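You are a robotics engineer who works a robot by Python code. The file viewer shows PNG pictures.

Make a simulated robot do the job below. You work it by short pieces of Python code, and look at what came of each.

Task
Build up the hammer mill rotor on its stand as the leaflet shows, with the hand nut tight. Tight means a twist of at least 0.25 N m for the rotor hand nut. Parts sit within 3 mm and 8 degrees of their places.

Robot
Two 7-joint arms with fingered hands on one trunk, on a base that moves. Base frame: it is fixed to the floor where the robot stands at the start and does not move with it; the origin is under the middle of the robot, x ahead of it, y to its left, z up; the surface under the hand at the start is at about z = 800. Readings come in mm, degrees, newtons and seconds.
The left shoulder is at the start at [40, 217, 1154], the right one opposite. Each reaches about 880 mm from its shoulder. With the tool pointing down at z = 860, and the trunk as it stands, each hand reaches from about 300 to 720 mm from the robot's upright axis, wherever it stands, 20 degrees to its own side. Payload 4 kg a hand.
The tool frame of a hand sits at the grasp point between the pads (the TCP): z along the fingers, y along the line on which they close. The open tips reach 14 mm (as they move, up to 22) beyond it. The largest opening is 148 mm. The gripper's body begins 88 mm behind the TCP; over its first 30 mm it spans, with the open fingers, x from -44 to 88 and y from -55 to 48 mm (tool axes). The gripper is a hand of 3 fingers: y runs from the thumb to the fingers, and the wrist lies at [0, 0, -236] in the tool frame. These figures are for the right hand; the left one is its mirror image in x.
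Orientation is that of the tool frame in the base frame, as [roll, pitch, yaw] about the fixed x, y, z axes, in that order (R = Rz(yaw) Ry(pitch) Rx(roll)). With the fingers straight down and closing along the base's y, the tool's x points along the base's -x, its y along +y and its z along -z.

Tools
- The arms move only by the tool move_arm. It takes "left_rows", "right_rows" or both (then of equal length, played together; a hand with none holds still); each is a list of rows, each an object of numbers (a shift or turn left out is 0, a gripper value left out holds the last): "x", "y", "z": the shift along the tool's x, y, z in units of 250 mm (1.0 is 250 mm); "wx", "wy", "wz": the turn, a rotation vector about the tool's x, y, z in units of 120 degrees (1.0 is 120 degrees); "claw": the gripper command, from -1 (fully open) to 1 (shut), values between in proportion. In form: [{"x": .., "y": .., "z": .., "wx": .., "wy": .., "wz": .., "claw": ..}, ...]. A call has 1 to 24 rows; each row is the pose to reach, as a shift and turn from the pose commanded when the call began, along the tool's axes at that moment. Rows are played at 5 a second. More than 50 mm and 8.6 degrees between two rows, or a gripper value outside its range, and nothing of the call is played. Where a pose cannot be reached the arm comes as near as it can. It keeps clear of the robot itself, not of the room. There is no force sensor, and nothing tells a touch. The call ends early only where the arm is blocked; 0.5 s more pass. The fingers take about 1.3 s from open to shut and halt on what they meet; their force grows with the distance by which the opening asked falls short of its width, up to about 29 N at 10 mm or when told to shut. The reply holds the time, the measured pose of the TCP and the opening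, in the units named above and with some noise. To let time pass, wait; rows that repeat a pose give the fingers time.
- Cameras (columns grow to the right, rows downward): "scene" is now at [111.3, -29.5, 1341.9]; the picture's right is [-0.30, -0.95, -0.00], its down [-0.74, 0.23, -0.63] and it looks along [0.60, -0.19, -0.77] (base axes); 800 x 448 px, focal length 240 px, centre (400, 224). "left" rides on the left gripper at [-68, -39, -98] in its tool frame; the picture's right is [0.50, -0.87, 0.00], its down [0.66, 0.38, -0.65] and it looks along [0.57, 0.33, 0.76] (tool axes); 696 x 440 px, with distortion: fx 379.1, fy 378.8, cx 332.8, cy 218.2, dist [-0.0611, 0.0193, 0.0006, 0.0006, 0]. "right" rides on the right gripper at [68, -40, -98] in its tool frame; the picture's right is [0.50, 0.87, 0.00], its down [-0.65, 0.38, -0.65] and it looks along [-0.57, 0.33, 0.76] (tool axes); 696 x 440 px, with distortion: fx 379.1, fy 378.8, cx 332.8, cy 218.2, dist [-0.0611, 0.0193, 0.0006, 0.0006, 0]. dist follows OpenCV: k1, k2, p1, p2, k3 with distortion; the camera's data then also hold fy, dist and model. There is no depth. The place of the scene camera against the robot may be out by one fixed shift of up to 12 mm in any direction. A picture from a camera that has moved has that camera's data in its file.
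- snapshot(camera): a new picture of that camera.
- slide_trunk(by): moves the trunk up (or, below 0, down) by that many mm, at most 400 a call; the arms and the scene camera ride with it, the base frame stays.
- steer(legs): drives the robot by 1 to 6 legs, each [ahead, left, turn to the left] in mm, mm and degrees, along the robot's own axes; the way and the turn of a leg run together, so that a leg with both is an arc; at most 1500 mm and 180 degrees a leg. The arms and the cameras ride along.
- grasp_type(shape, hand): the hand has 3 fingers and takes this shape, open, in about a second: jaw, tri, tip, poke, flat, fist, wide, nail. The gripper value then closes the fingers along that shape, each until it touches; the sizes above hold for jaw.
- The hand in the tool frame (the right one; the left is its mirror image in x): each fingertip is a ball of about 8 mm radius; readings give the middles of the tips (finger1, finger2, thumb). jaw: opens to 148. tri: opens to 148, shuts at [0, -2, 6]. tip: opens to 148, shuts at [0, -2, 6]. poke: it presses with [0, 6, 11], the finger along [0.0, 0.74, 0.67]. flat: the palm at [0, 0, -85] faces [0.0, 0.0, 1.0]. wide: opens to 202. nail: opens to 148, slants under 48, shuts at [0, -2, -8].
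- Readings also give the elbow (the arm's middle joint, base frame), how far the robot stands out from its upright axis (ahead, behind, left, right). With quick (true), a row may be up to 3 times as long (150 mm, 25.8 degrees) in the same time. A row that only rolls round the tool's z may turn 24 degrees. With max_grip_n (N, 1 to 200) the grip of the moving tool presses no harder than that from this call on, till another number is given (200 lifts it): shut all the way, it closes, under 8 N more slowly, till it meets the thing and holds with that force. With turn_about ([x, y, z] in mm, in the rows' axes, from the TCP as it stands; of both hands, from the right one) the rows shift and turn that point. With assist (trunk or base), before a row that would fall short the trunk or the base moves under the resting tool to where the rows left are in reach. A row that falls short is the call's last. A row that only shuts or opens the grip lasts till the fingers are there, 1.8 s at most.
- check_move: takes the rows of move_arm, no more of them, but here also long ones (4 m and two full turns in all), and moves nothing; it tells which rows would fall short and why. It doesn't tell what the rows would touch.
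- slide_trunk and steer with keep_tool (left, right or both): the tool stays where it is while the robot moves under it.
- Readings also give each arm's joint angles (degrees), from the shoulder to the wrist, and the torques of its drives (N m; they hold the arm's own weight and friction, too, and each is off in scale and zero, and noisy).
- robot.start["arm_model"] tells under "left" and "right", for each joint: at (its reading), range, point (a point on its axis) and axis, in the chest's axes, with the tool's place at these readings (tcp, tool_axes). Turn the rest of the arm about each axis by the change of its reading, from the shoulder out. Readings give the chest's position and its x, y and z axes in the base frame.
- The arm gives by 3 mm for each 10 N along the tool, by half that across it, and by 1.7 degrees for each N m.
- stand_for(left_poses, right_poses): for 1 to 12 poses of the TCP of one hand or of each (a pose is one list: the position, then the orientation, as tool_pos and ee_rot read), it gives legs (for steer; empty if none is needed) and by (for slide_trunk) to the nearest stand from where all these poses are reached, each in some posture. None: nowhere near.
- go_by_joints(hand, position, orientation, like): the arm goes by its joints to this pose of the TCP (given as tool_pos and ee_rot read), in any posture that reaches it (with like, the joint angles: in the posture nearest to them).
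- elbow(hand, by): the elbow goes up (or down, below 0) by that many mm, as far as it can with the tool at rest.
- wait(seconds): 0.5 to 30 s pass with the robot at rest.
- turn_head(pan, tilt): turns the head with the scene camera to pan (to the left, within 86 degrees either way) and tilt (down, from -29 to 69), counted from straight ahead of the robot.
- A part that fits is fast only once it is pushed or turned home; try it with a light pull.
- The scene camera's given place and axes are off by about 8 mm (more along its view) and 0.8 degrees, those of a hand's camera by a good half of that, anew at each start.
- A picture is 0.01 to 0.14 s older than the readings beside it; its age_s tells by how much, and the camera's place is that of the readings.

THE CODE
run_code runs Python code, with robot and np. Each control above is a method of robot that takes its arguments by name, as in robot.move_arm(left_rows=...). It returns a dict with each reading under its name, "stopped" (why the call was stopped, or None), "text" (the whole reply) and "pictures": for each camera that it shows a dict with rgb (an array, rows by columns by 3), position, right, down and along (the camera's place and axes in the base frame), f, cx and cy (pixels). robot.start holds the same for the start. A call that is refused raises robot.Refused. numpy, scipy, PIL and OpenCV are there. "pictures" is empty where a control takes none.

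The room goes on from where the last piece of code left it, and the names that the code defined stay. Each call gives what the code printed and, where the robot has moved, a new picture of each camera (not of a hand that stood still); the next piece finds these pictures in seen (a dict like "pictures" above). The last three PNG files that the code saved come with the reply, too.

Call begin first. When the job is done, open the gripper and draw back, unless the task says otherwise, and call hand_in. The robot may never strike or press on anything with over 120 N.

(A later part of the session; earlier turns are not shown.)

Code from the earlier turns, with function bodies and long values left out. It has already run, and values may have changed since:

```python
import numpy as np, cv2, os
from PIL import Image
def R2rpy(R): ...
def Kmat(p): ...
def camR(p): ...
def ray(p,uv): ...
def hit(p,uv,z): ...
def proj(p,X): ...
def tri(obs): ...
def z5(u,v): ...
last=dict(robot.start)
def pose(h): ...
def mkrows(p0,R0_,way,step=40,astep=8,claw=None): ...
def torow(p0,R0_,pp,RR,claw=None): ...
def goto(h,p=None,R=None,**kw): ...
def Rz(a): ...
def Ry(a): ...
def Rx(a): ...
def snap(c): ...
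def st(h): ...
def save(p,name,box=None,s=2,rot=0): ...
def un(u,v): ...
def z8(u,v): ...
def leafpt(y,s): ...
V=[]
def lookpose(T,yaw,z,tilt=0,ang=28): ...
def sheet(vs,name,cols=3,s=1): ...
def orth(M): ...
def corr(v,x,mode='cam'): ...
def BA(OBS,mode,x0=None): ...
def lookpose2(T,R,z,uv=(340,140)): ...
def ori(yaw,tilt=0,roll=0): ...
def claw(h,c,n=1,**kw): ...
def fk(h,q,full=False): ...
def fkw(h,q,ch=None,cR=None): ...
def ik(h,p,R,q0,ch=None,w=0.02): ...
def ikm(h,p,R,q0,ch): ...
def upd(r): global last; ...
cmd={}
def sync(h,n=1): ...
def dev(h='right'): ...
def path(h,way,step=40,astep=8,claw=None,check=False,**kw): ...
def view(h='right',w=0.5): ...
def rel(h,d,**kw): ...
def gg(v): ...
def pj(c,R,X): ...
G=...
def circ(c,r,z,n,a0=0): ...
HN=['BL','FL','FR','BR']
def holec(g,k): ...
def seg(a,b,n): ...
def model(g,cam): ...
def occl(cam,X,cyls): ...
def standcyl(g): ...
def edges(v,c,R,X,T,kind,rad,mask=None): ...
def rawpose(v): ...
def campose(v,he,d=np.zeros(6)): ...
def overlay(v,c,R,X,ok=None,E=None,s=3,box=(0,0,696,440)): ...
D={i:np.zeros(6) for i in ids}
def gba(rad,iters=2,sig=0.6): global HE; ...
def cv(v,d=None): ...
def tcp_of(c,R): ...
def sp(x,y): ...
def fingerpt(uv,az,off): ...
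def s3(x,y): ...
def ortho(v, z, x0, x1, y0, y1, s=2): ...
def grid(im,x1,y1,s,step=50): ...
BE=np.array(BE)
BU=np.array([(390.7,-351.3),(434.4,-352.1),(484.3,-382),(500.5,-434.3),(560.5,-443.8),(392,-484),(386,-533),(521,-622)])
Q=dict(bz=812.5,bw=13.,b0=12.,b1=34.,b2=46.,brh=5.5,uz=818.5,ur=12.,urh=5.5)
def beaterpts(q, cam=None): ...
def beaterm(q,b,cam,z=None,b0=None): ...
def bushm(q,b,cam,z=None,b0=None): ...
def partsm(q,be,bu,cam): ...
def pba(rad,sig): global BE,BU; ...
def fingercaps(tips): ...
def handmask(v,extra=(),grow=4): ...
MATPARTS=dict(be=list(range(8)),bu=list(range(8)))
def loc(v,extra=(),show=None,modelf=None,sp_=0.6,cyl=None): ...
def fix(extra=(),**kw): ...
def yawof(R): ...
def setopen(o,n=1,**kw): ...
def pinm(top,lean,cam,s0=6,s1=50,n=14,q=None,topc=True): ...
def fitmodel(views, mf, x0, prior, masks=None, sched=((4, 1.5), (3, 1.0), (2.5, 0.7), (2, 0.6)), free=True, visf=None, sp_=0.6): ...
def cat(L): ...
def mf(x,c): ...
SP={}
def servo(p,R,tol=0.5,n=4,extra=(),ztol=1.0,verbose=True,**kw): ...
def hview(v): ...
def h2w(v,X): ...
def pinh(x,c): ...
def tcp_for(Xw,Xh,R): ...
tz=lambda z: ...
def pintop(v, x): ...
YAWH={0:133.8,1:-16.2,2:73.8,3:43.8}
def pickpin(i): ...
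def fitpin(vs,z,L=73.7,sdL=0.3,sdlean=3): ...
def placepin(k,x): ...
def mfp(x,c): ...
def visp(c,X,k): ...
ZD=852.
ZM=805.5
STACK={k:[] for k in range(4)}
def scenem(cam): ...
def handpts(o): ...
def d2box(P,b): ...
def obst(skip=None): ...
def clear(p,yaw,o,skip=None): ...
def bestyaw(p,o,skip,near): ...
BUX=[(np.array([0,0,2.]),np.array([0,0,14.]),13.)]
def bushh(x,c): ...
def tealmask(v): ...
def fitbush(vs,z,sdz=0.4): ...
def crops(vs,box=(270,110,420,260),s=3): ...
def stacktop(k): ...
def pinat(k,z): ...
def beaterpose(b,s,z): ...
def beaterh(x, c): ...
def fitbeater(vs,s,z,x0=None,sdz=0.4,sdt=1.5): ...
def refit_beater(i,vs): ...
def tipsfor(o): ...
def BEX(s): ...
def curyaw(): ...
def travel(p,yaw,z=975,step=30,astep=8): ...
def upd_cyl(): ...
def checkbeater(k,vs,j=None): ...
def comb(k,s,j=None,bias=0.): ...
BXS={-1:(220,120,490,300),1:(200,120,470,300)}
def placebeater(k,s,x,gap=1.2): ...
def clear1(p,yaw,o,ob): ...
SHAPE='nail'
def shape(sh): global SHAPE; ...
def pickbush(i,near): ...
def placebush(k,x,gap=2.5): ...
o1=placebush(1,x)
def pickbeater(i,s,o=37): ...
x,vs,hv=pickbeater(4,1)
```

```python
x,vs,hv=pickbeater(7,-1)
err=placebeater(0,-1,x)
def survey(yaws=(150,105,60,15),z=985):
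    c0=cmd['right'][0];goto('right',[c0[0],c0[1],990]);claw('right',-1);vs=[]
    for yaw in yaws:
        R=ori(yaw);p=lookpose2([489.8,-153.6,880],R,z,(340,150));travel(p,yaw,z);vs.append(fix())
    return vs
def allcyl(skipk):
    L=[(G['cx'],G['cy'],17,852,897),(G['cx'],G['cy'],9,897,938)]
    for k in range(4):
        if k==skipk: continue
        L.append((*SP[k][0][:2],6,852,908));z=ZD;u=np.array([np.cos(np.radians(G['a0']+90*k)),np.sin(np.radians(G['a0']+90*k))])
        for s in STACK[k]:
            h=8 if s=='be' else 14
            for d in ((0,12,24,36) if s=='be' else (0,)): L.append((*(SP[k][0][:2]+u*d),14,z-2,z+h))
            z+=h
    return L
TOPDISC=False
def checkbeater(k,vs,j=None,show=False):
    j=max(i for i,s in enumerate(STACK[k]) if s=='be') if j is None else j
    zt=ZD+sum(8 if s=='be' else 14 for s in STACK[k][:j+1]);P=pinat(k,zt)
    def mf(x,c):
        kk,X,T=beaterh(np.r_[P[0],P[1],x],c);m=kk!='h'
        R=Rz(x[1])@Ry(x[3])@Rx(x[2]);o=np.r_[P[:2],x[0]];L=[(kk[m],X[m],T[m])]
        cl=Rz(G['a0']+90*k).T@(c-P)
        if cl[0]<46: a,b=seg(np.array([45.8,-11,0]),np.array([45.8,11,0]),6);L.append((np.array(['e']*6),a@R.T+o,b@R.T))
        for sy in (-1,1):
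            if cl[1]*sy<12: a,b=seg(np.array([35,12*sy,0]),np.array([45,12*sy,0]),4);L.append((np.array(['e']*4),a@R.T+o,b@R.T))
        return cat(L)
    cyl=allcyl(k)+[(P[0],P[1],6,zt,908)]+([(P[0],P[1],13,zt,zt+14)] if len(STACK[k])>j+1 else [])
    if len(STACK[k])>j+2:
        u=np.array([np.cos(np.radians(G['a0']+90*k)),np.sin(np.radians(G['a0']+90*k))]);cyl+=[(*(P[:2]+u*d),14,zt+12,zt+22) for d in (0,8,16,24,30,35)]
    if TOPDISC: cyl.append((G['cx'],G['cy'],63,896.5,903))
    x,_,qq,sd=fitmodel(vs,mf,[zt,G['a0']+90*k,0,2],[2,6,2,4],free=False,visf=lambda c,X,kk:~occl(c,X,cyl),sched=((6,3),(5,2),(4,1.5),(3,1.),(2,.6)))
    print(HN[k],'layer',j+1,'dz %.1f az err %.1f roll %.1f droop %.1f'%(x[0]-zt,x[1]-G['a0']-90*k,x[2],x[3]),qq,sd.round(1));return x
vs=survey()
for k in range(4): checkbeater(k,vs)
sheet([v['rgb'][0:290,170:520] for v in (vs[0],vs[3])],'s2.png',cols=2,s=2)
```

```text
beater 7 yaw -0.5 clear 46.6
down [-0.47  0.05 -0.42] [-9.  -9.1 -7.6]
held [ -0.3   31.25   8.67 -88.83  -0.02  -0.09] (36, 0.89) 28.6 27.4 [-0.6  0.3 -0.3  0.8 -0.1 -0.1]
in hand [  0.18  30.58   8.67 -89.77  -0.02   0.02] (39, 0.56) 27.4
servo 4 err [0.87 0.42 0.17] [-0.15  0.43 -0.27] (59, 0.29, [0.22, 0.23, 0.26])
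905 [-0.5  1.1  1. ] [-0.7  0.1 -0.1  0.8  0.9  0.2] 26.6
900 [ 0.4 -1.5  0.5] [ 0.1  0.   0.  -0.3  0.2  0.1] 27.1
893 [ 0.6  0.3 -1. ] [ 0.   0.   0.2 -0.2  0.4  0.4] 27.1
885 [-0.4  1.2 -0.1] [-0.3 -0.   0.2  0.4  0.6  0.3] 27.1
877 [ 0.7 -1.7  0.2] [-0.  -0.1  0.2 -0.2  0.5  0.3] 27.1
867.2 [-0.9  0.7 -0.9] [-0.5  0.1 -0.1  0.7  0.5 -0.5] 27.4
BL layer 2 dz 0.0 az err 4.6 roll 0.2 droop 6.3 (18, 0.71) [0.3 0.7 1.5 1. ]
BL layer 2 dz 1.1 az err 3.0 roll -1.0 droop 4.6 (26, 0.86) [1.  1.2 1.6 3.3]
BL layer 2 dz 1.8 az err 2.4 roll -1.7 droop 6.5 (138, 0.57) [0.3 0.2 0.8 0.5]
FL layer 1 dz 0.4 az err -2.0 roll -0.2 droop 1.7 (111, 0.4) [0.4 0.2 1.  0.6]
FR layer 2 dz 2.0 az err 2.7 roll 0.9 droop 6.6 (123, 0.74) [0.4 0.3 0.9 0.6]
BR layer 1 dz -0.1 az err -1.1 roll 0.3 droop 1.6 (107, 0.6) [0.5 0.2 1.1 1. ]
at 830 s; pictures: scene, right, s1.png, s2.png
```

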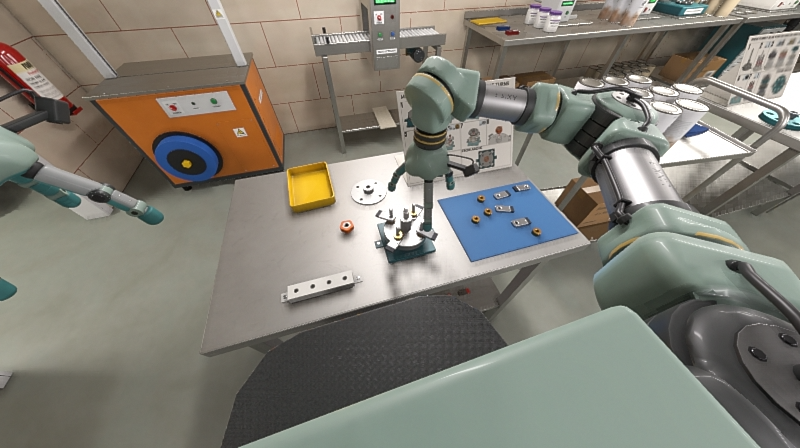

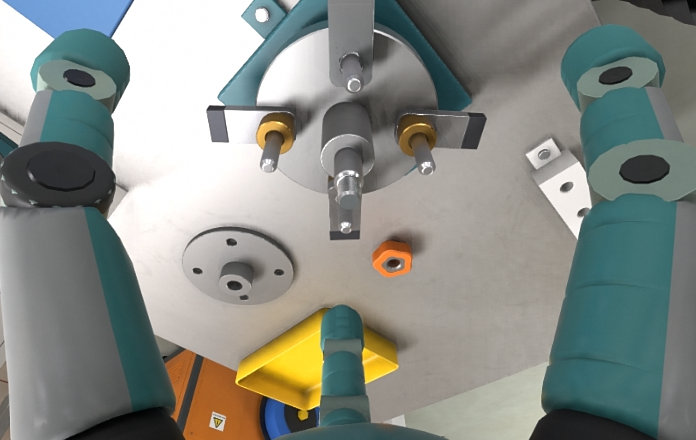

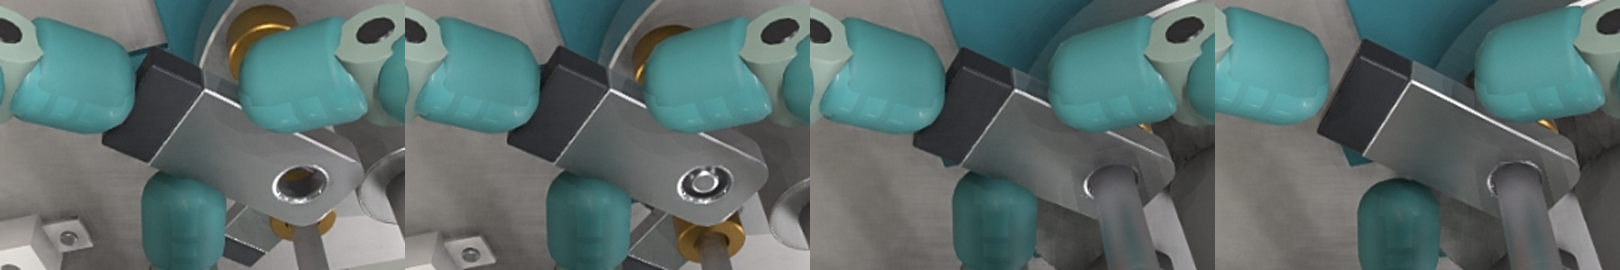

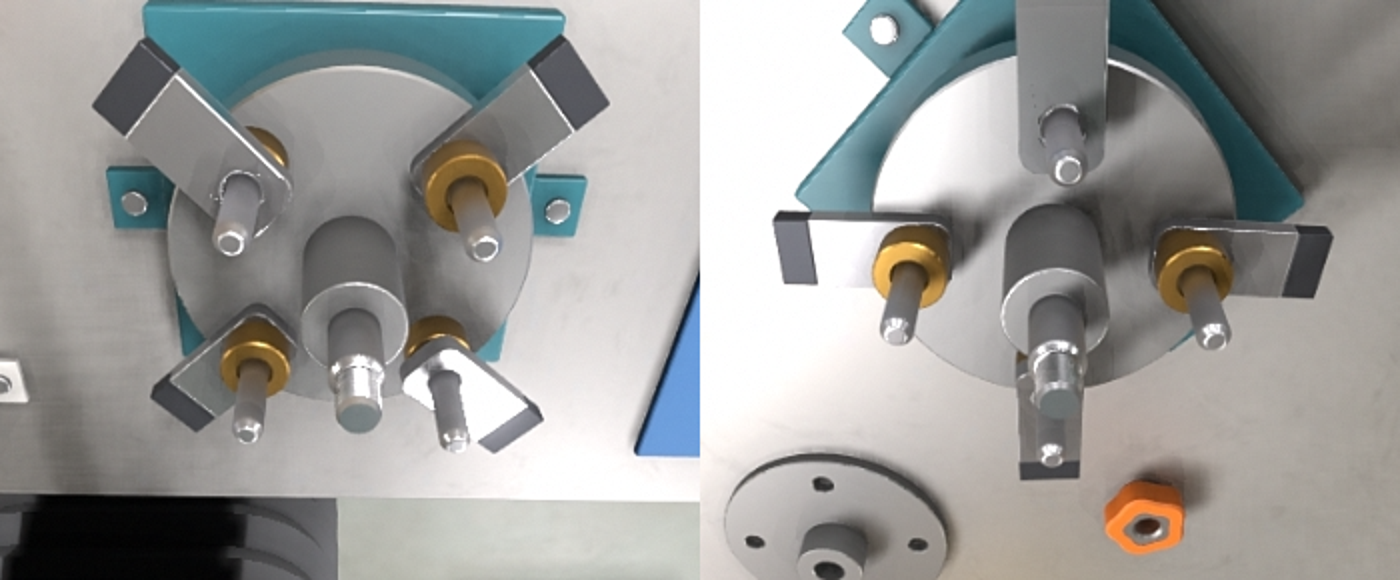

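```python
setopen(44);comb(2,1,bias=-2.);comb(0,-1,bias=-2.)
shape('tip')
R=ori(120);p=lookpose2([490,-500,812],R,940,(340,150));travel(p,120);goto('right',p,R);v=fix();print(v['q_'])
k_,X_,T_=scenem(v['c']);Image.fromarray(overlay(v,v['c'],v['R'],X_,s=2.5,box=(100,0,600,320))).save('s1.png')
```

```text
servo 4 err [-0.19  0.9  -0.14] [-0.34  0.27  0.42] (37, 0.3, [0.24, 0.24, 0.31])
30.2 [ 0.18 -0.97  0.14]
FR layer 2 dz 2.3 az err -2.6 roll -0.6 droop 13.1 (26, 1.08) [0.4 0.8 1.1 1.6]
FR layer 2 dz 0.3 az err -0.3 roll 0.0 droop 6.8 (26, 1.0) [1.  1.  1.6 3. ]
servo 1 err [-0.09 -0.01  0.64] [ 0.11 -0.09  0.18] (57, 0.23, [0.22, 0.21, 0.19])
31.1 [ 0.15 -0.03 -0.49]
BL layer 2 dz 0.6 az err -0.5 roll 1.6 droop 7.7 (28, 1.22) [0.3 0.5 0.9 0.9]
BL layer 2 dz -0.3 az err -1.2 roll 0.0 droop 7.5 (27, 0.72) [0.9 0.8 1.6 2.8]
(336, 0.25, [0.21, 0.22, 0.25])
at 876 s; pictures: scene, right, s1.png
```

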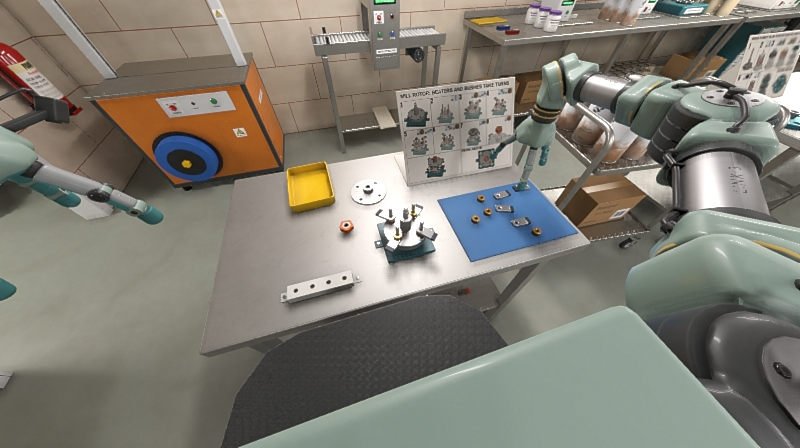

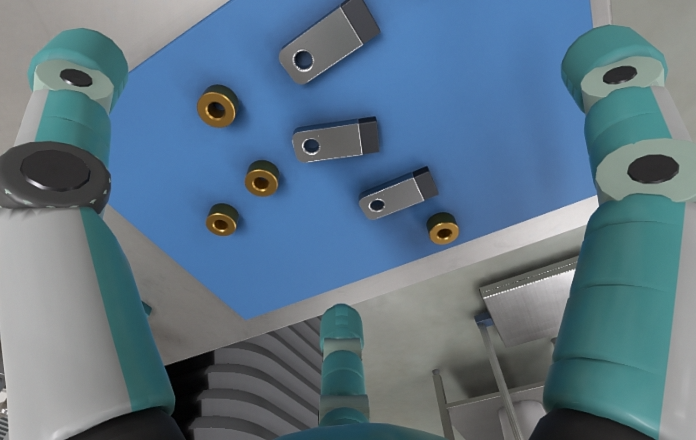

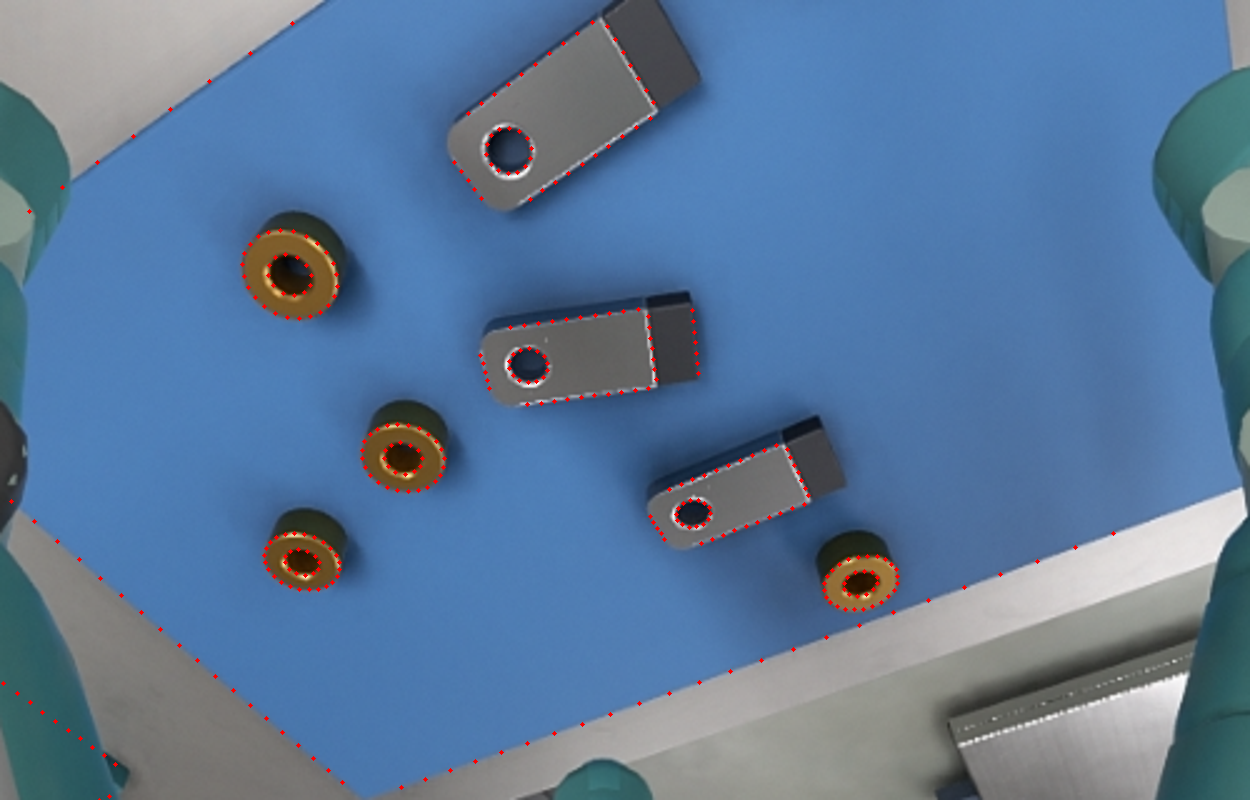

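```python
x,vs,hv=pickbush(6,70);o1=placebush(2,x)
x,vs,hv=pickbush(3,110);o2=placebush(0,x)
sheet(o1+o2,'s1.png',cols=5)
```

```text
bush 6 yaw 45.0 clear 9.8
servo 1 err [-0.39 -0.09 -0.47] [-0.21  0.29 -0.26] (110, 0.43, [0.15, 0.18, 0.23])
held [-0.03 -0.55 -1.87  1.08 -0.73] (45, 0.47) 19.3 19.7
servo 4 err [0.69 0.43 0.85] [ 0.03  0.02 -0.34] (58, 0.46, [0.21, 0.21, 0.26])
903 [0.9 0.1 0.9] [ 0.  -0.2 -0.1 -0.6  0.5] (61, 0.44)
896 [-0.5 -0.2 -0.4] [ 0.2 -0.  -0.3 -1.3  1.1] (49, 0.34)
887 [ 0.4  0.  -1.3] [-0.3 -0.6  0.4  0.2  0. ] (48, 0.22)
878.0 [ 0.6 -0.   1. ] [-0.1 -0.4  0.1 -0.1  0.2] (46, 0.31)
FR layer 2 dz 0.1 az err 0.8 roll 0.1 droop 3.1 (30, 0.21) [1.1 0.8 1.6 2. ]
bush 3 yaw 165.0 clear 9.3
servo 1 err [ 0.12  0.03 -0.41] [ 0.13  0.05 -0.1 ] (139, 0.64, [0.12, 0.14, 0.16])
held [ 0.52 -0.38 -1.81  0.57 -0.99] (46, 0.43) 20.1 20.0
servo 3 err [-0.24 -0.32  0.23] [-0.06 -0.11  0.02] (74, 0.59, [0.21, 0.2, 0.27])
903 [0.6 0.3 0.3] [ 0.1  0.  -0.1 -0.1 -0. ] (58, 0.61)
896 [-0.7 -0.  -1. ] [ 0.2  0.1 -0.3 -0.   0.1] (58, 0.68)
887 [-0.8 -1.4  1.6] [ 0.2 -0.2 -0.4 -0.9  1.5] (55, 0.47)
878.0 [ 0.5 -0.2 -0.4] [-0.2 -0.2 -0.4 -0.4  1.8] (56, 0.52)
BL layer 2 dz -0.7 az err -1.7 roll -0.2 droop 1.9 (31, 0.26) [0.9 1.  1.5 2.8]
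at 967 s; pictures: scene, right, s1.png
```

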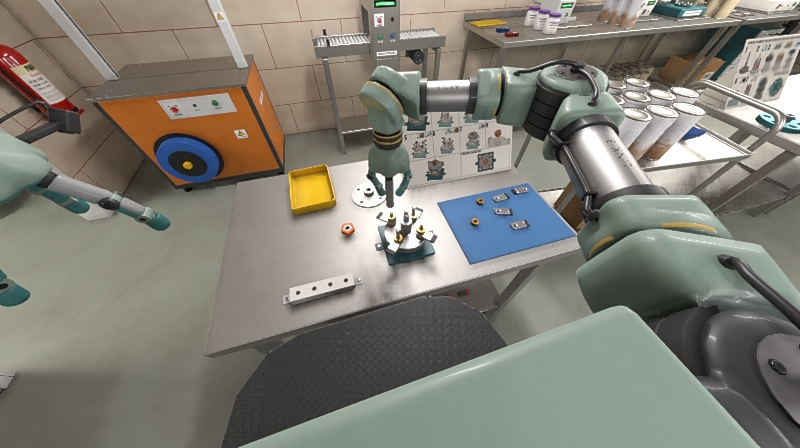

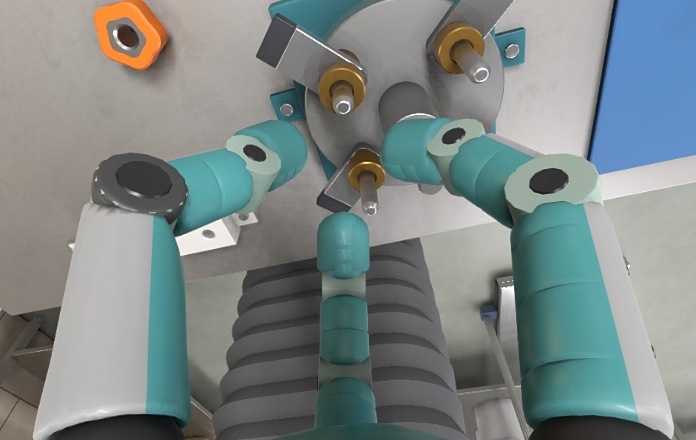

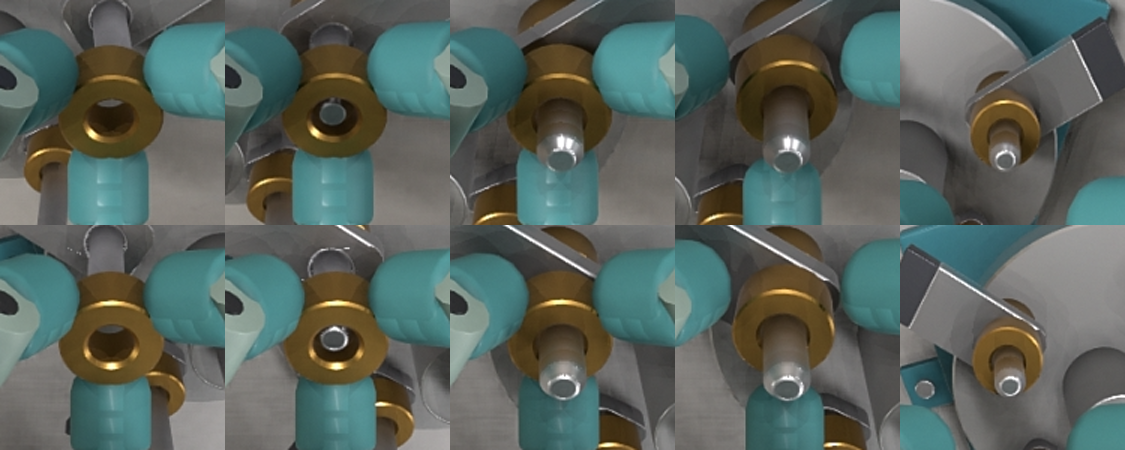

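```python
print(last['chest position'],last['stands out'],last['robot x, y, heading'])
DC,e=tri([(cv(V[21]),(224,286)),(cv(V[3]),(247,324)),(cv(V[1]),(482,305))]);print('disc hub',DC,e)
NC,e=tri([(cv(V[21]),((1308-835.2)/1.2,313/1.2)),(cv(V[22]),(304/1.2,(835-528)/1.2)),(cv(V[24]),(203/1.2,(1305-1056)/1.2)),(cv(V[20]),(593/1.2,272/1.2))]);print('nut',NC,e)
P,yaw=beaterpose(BE[2],-1,805.5)
r=robot.stand_for(right_poses=[[float(a) for a in np.r_[p,R2rpy(ori(y))]] for p,y in [(P,yaw),(P+[0,0,150],yaw),([DC[0],DC[1],825],60),([DC[0],DC[1],990],60),([490,-153,900],60)]]);print(r['text'])
R=ori(150);travel([450,-300,1050],150);v=fix();save(v,'s1.png',s=1.5)
```

```text
[4.8, 1.3, 1204.2] [628.0, 276.0, 598.0, 428.0] [1.3, -0.6, 0.2]
disc hub [717.24 -91.54 823.91] [np.float64(1.199767491190707), np.float64(0.29208650502880035), np.float64(0.7859329209352584)]
nut [573.2    4.57 822.92] [np.float64(0.49992260915223313), np.float64(0.21597304874723794), np.float64(0.687855217093704), np.float64(1.0821442577959908)]
legs: [[75.0, -75.0, 0.0], [0.0, 0.0, 30.0]]
by: -200.0
at 970 s; pictures: scene, right, s1.png
```

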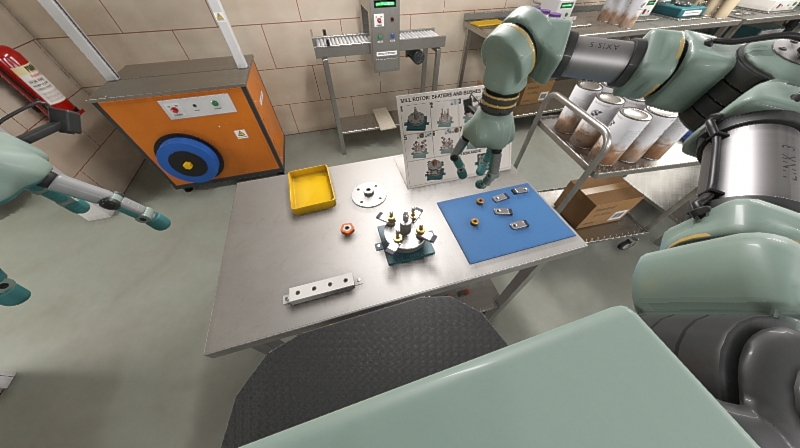

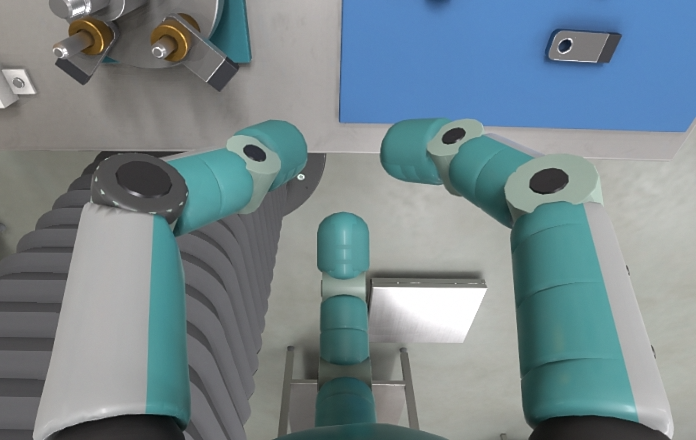

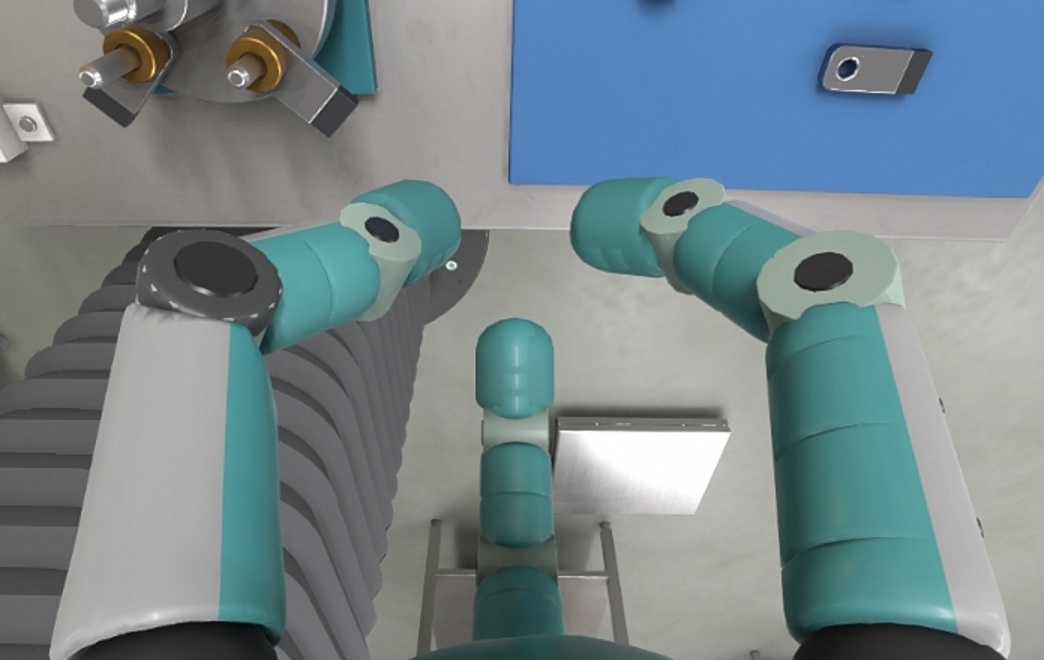

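```python
Sx,e=tri([(cv(V[9]),(500,261)),(cv(V[10]),(562,161)),(cv(v),(301,177))]);print('screw',Sx,e)
vv=cv(V[10]);print([hit(vv,uv,Sx[2]).round() for uv in [(497,128),(520,129),(545,134),(565,145),(575,165)]])
vv=cv(V[9]);print([hit(vv,uv,Sx[2]).round() for uv in [(472,208),(495,220),(515,240),(527,265)]])
r=upd(robot.turn_head(pan=-10,tilt=69));p=r['pictures']['scene'];save(p,'s1.png',box=(250,80,650,330),s=3)
print(p['position'])
```

```text
screw [ -77.95 -199.49  258.71] [np.float64(0.6598451163583494), np.float64(0.6061909338877948), np.float64(0.10452448695066491)]
[array([  91., -278.,  259.]), array([  35., -276.,  259.]), array([ -28., -265.,  259.]), array([ -81., -239.,  259.]), array([-113., -191.,  259.])]
[array([  71., -279.,  259.]), array([   1., -282.,  259.]), array([ -76., -265.,  259.]), array([-147., -225.,  259.])]
Traceback (most recent call last):
  File "code62", line 5, in <module>
    r=upd(robot.turn_head(pan=-10,tilt=69));p=r['pictures']['scene'];save(p,'s1.png',box=(250,80,650,330),s=3)
                                              ~~~~~~~~~~~~~^^^^^^^^^
KeyError: 'scene'
at 971 s; pictures: scene
```

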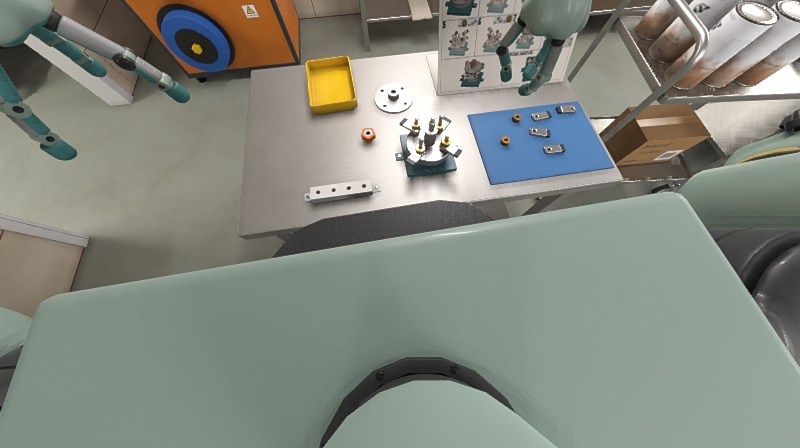

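```python
r=upd(robot.steer(legs=[[0,0,20]]));print(last['robot x, y, heading'],last['chest position']);sync('right');sync('left')
upd(robot.turn_head(pan=-37,tilt=48))
goto('right',cmd['right'][0]+[0,0,50]);upd(robot.slide_trunk(by=-60));sync('right');sync('left');print(last['chest position'],cmd['right'][0])
claw('right',-1)
vs=[]
for yaw in (150,100):
    R=ori(yaw);p=lookpose2([489.8,-153.6,880],R,1000,(340,150));travel(p,yaw,1000);goto('right',p,R);v=loc(view(),sp_=3,show='s1.png');vs.append(v);print(v['q_'],D[v['id']],v['q'])
```

```text
[-2.7, 0.5, 20.5] [4.1, 1.1, 1204.4]
[4.3, 1.6, 1146.6] [ 528.8  -125.97 1041.62]
(204, 0.38, [0.26, 0.25, 0.28]) [ 0.58 -0.24  0.32  0.02 -0.01  0.  ] [ 109.8   58.8 -100.5  107.3 -115.8  113.8  -29.2]
(179, 0.37, [0.26, 0.27, 0.29]) [ 0.1   0.23  0.8   0.02 -0.02 -0.01] [ 107.2   65.9  -95.4  111.3 -120.4  119.4   15.5]
at 984 s; pictures: scene, right, left, s1.png
```

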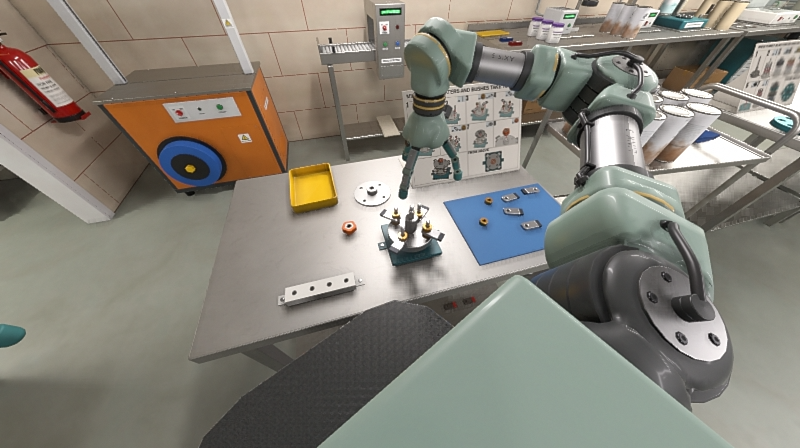

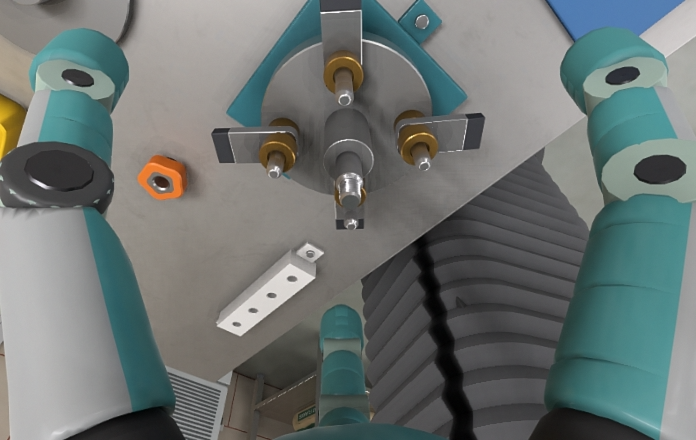

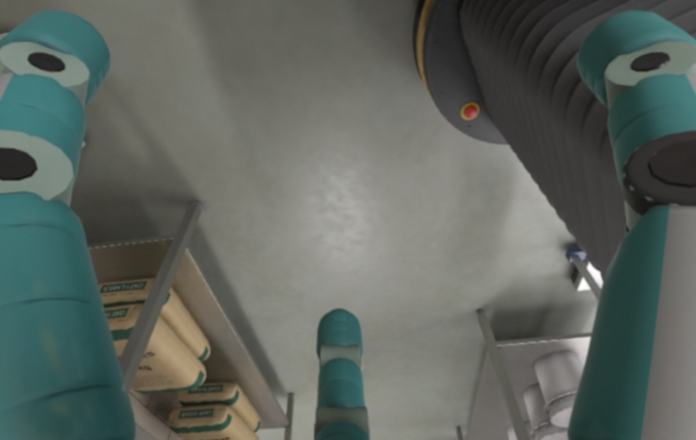

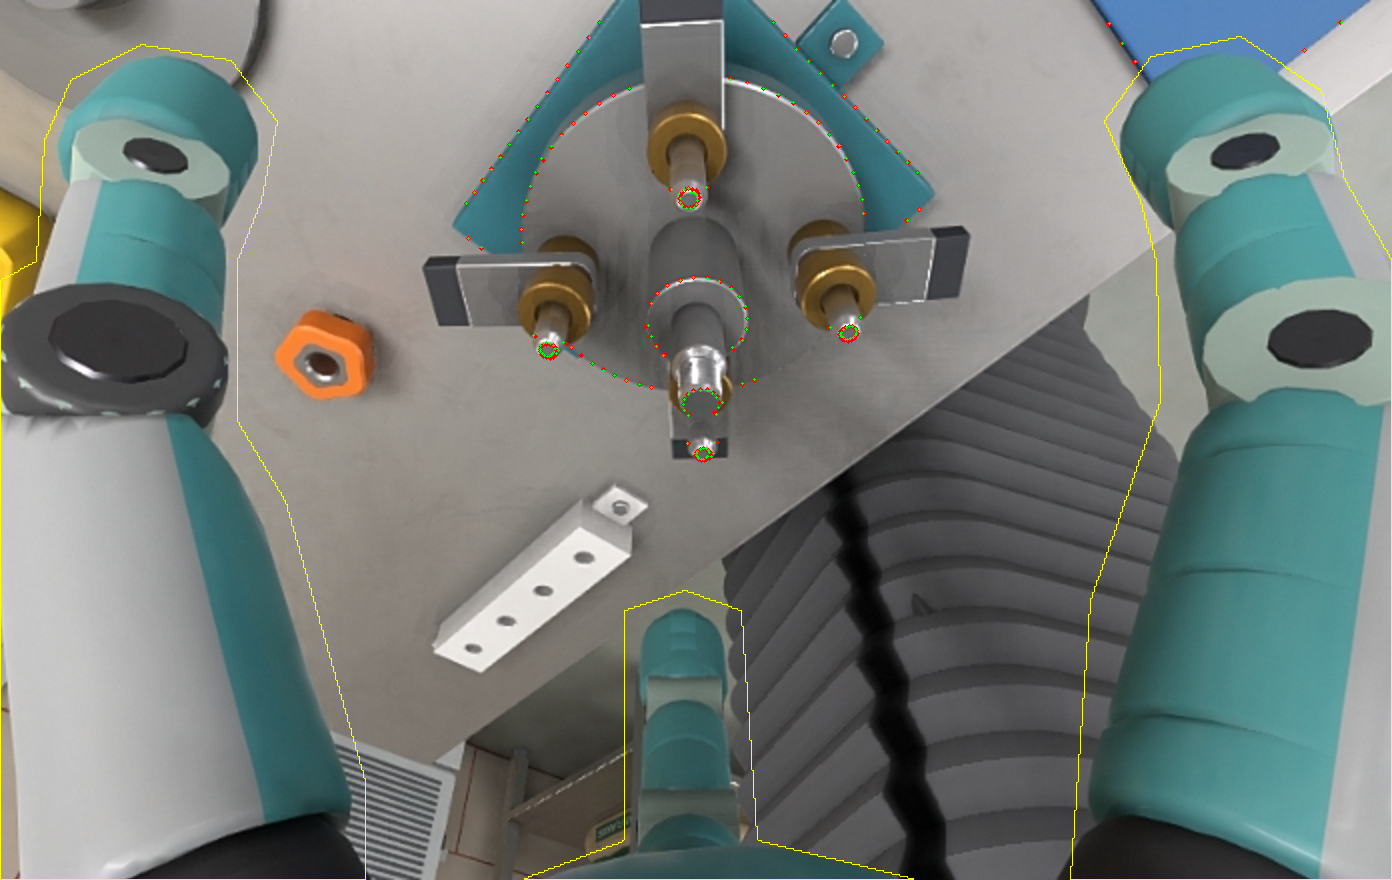

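```python
sync('right');shape('nail');setopen(36)
P,yaw=beaterpose(BE[2],1,805.5);print(P,yaw)
travel([P[0]-30,P[1]+30,965],yaw,965);st('right')
r=path('right',[([P[0],P[1],965],ori(yaw)),(P-[0,0,3],None)],check=True)
assert 'every row' in r['text']
x,vs,hv=pickbeater(2,1,o=35)
err=placebeater(1,1,x)
```

```text
[ 568.43 -595.61  805.5 ] -64.74946294604268
right t 994.3 [536.3, -566.6, 963.8] [-179.6, 0.1, 115.0] open 36.5 q [98.4, 90.9, -86.8, 68.7, -139.0, 125.6, 108.4]
every row is in reach
beater 2 yaw -64.7 clear -2.8
down [ 0.17 -0.96  0.51] [-7.9 -8.4 -7.6]
held [ 27.47 -18.62   7.93 145.85   0.05  -0.05] (32, 0.81) 27.8 26.3 [-0.4 -2.6 -0.3 -3.4  0.1 -0. ]
Traceback (most recent call last):
  File "code64", line 7, in <module>
    x,vs,hv=pickbeater(2,1,o=35)
            ~~~~~~~~~~^^^^^^^^^^
  File "code57", line 19, in pickbeater
    sheet(crops([a,vg,b],BXS[s],s=2),'s1.png',cols=3);raise RuntimeError('poor hold')
                                                      ^^^^^^^^^^^^^^^^^^^^^^^^^^^^^^^
RuntimeError: poor hold
at 1010 s; pictures: scene, right, s1.png
```

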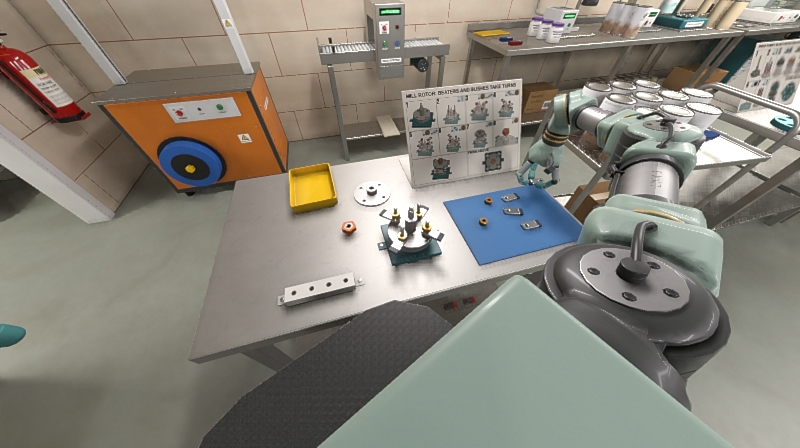

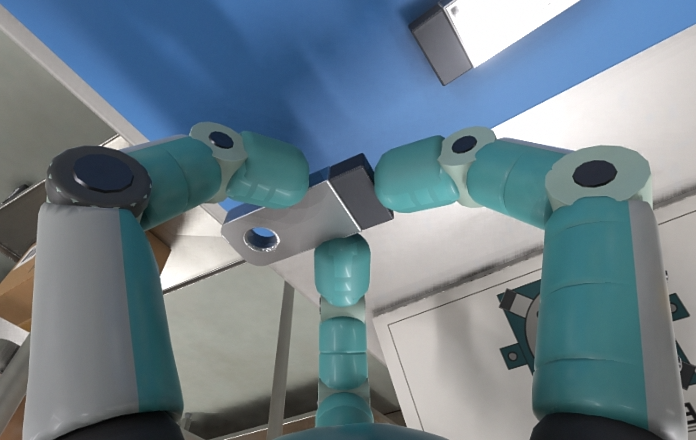

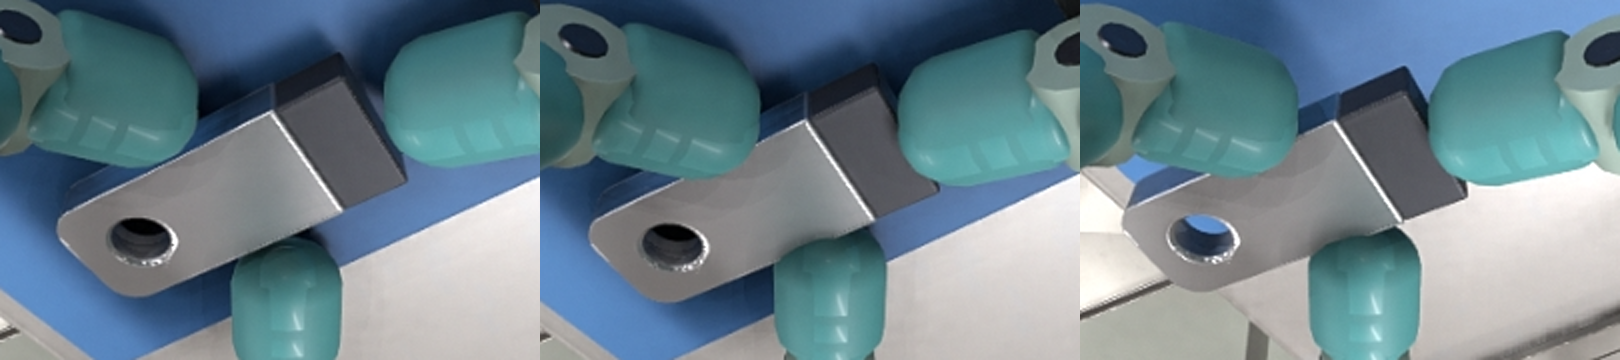

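```python
vg=[q for q in V[-4:] if 'ep' in q][-2];b=V[-1];z0=Q['bz']-vg['ep'][2]
upd(robot.wait(seconds=3));c_=fix(BEX(1));print(z0,b['open'],c_['open'],c_['tips'].ravel())
def fitbeater2(vs,s,z,x0,sdt=5):
    # pose with the height held at the pinch line, 20 mm from the hole
    hv=[hview(v) for v in vs];ms=[cv2.dilate(tealmask(v),np.ones((5,5),np.uint8))&handmask(v,grow=-0.5)|handmask(v,grow=-3) for v in vs]
    f=lambda y:np.r_[y[0],y[1],y[2]+20*np.sin(np.radians(y[5])),y[3:]]
    def mf(y,c):
        x=f(y);R=Rz(x[3])@Ry(x[5])@Rx(x[4]);L=[beaterh(x,c)];A=lambda *a:np.array(a,float)
        for a,b in [(A(35,-12*s,0),A(45,-12*s,0)),(A(35,12*s,-8),A(45,12*s,-8)),(A(35,12*s,0),A(45,12*s,0))]:
            X,T=seg(a,b,4);L.append((np.array(['e']*4),X@R.T+x[:3],T@R.T))
        return cat(L[:2])
    y,_,qq,sd=fitmodel(hv,mf,np.r_[x0[0],x0[1],z,x0[3],x0[4],x0[5]],[3,3,0.4,4,2,sdt],masks=ms,free=False,sched=((6,2.5),(5,2),(4,1.5),(3,1.),(2.5,.7),(2,.6)))
    return f(y),qq,hv
for q in (vg,b,c_):
    for p0 in (0,-5):
        x,qq,hv=fitbeater2([q],1,z0,[27.5,-17,z0,150,0,p0]);print(x,qq)
Image.fromarray(overlay(hv[0],*hv[0]['dbg'],s=5,box=(205,135,415,285))).save('s1.png')
```

```text
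8.282145210797808 26.3 26.3 [ 17.2   9.9  -9.1 -19.3  10.5  -8.3  -0.7 -22.2  -8.3]
[ 27.88 -15.99   8.17 149.44   0.09  -0.07] (43, 0.48)
[ 27.88 -15.96   8.13 149.54   0.08  -0.24] (43, 0.56)
[ 28.14 -18.06   6.77 148.95   0.61  -3.96] (43, 0.75)
[ 28.13 -18.05   6.75 149.     0.59  -4.06] (43, 0.79)
[ 28.14 -17.91   7.01 149.6   -0.16  -3.32] (44, 0.74)
[ 28.13 -17.9    6.99 149.65  -0.13  -3.43] (44, 0.78)
at 1013 s; pictures: scene, s1.png
```

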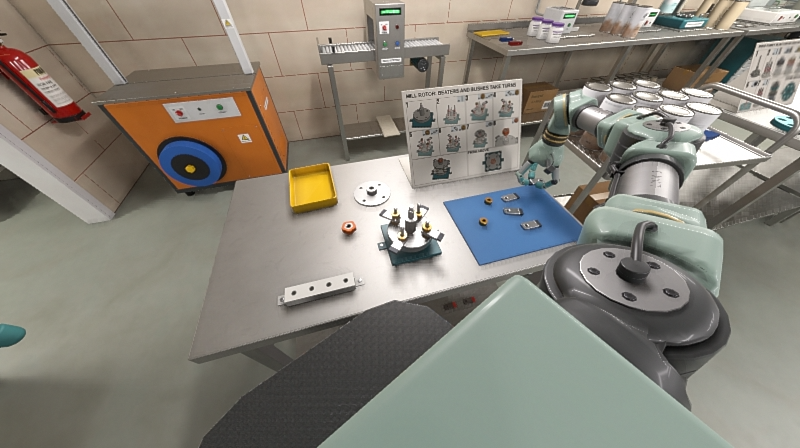

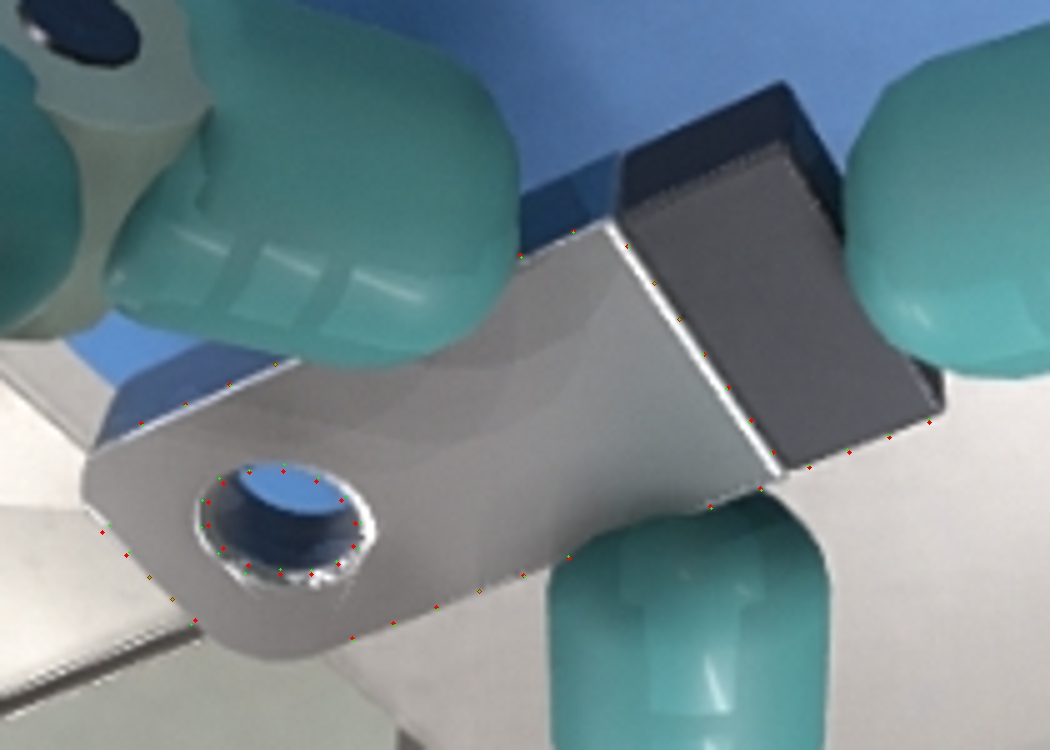

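```python
def placebeater(k,s,x,z0,gap=1.2):
    def plan(x):
        yaw=G['a0']+90*k-x[3]
        while yaw>290: yaw-=360
        while yaw<-60: yaw+=360
        R=ori(yaw);n=Rz(x[3])@Ry(x[5])@Rx(x[4])@[0,0,1.];bH=x[:3]-n*5-[0,0,3];return yaw,R,(lambda z:tcp_for(pinat(k,z),bH,R))
    yaw,R,tz=plan(x);E_=BEX(s)
    travel(tz(965),yaw,965);v=fix(E_);goto('right',tz(935),R,step=15);v=fix(E_)
    y,qq,hv=fitbeater2([v],s,z0,x);print('in hand',y,qq,v['open'])
    if np.abs(y-x)[:2].max()>2 or v['open']<25: raise RuntimeError('moved in hand')
    x=(x+y)/2;yaw,R,tz=plan(x);goto('right',tz(922),R,step=8);servo(tz(922),R,extra=E_,tol=0.8,verbose=False)
    goto('right',tz(911),R,step=4);a=servo(tz(911),R,extra=E_,tol=0.45);ims=[a];x0=fitbeater2([a],s,z0,x)[0]
    zf=stacktop(k)+gap+(0.5 if 'be' in STACK[k] else 0);zs=[z for z in (905,900,893,885,877,869,861) if z>zf+3]+[zf]
    for z in zs:
        goto('right',tz(z),R,step=2 if z>895 else 3);v=fix(E_);y,qq,_=fitbeater2([v],s,z0,x);e=v['ep']-tz(z);print(z,e.round(1),(y-x0).round(1),v['open']);ims.append(v)
        if e[2]>2.6 or np.abs((y-x0)[:3]).max()>2.8 or np.abs(y-x0)[3:].max()>7 or v['open']<24.5:
            sheet(crops(ims,BXS[s],s=1.5),'s1.png',cols=4);raise RuntimeError('resistance')
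    setopen(37,2);ims.append(fix());STACK[k].append('be');upd_cyl()
    P=cmd['right'][0].copy();goto('right',[P[0],P[1],P[2]+20],step=7);fix();goto('right',[P[0],P[1],965]);ims.append(fix());xx=checkbeater(k,ims[-2:])
    sheet(crops([ims[0],ims[2],ims[-3],ims[-2]],BXS[s],s=1.5),'s1.png',cols=4)
    return xx[1]-G['a0']-90*k
err=placebeater(1,1,x,z0)
```

```text
in hand [ 28.12 -18.04   7.17 148.97   1.47  -2.95] (43, 0.39) 26.9
servo 0 err [-0.13 -0.18  0.42] [ 0.24  0.17 -0.17] (49, 0.25, [0.23, 0.25, 0.28])
905 [-0.7  0.3  1.1] [-0.  -0.   0.1 -0.1  0.1  0.2] 27.2
900 [ 0.6 -0.2 -0.8] [-0.2 -0.3  0.   0.7 -1.2  0.1] 26.9
893 [0.3 0.2 1.3] [-0.2 -0.1 -0.1  1.  -1.5 -0.1] 26.9
885 [-0.9 -0.8 -0.9] [-0.2 -0.4  0.3  0.5 -1.2  0.6] 26.9
875.7 [-0.3  0.2 -0.4] [-0.1 -0.6  0.3 -1.   0.   0.7] 26.6
FL layer 3 dz 1.6 az err -2.1 roll 1.7 droop 10.1 (48, 1.0) [0.3 0.5 1.  1.1]
at 1042 s; pictures: scene, right, s1.png
```

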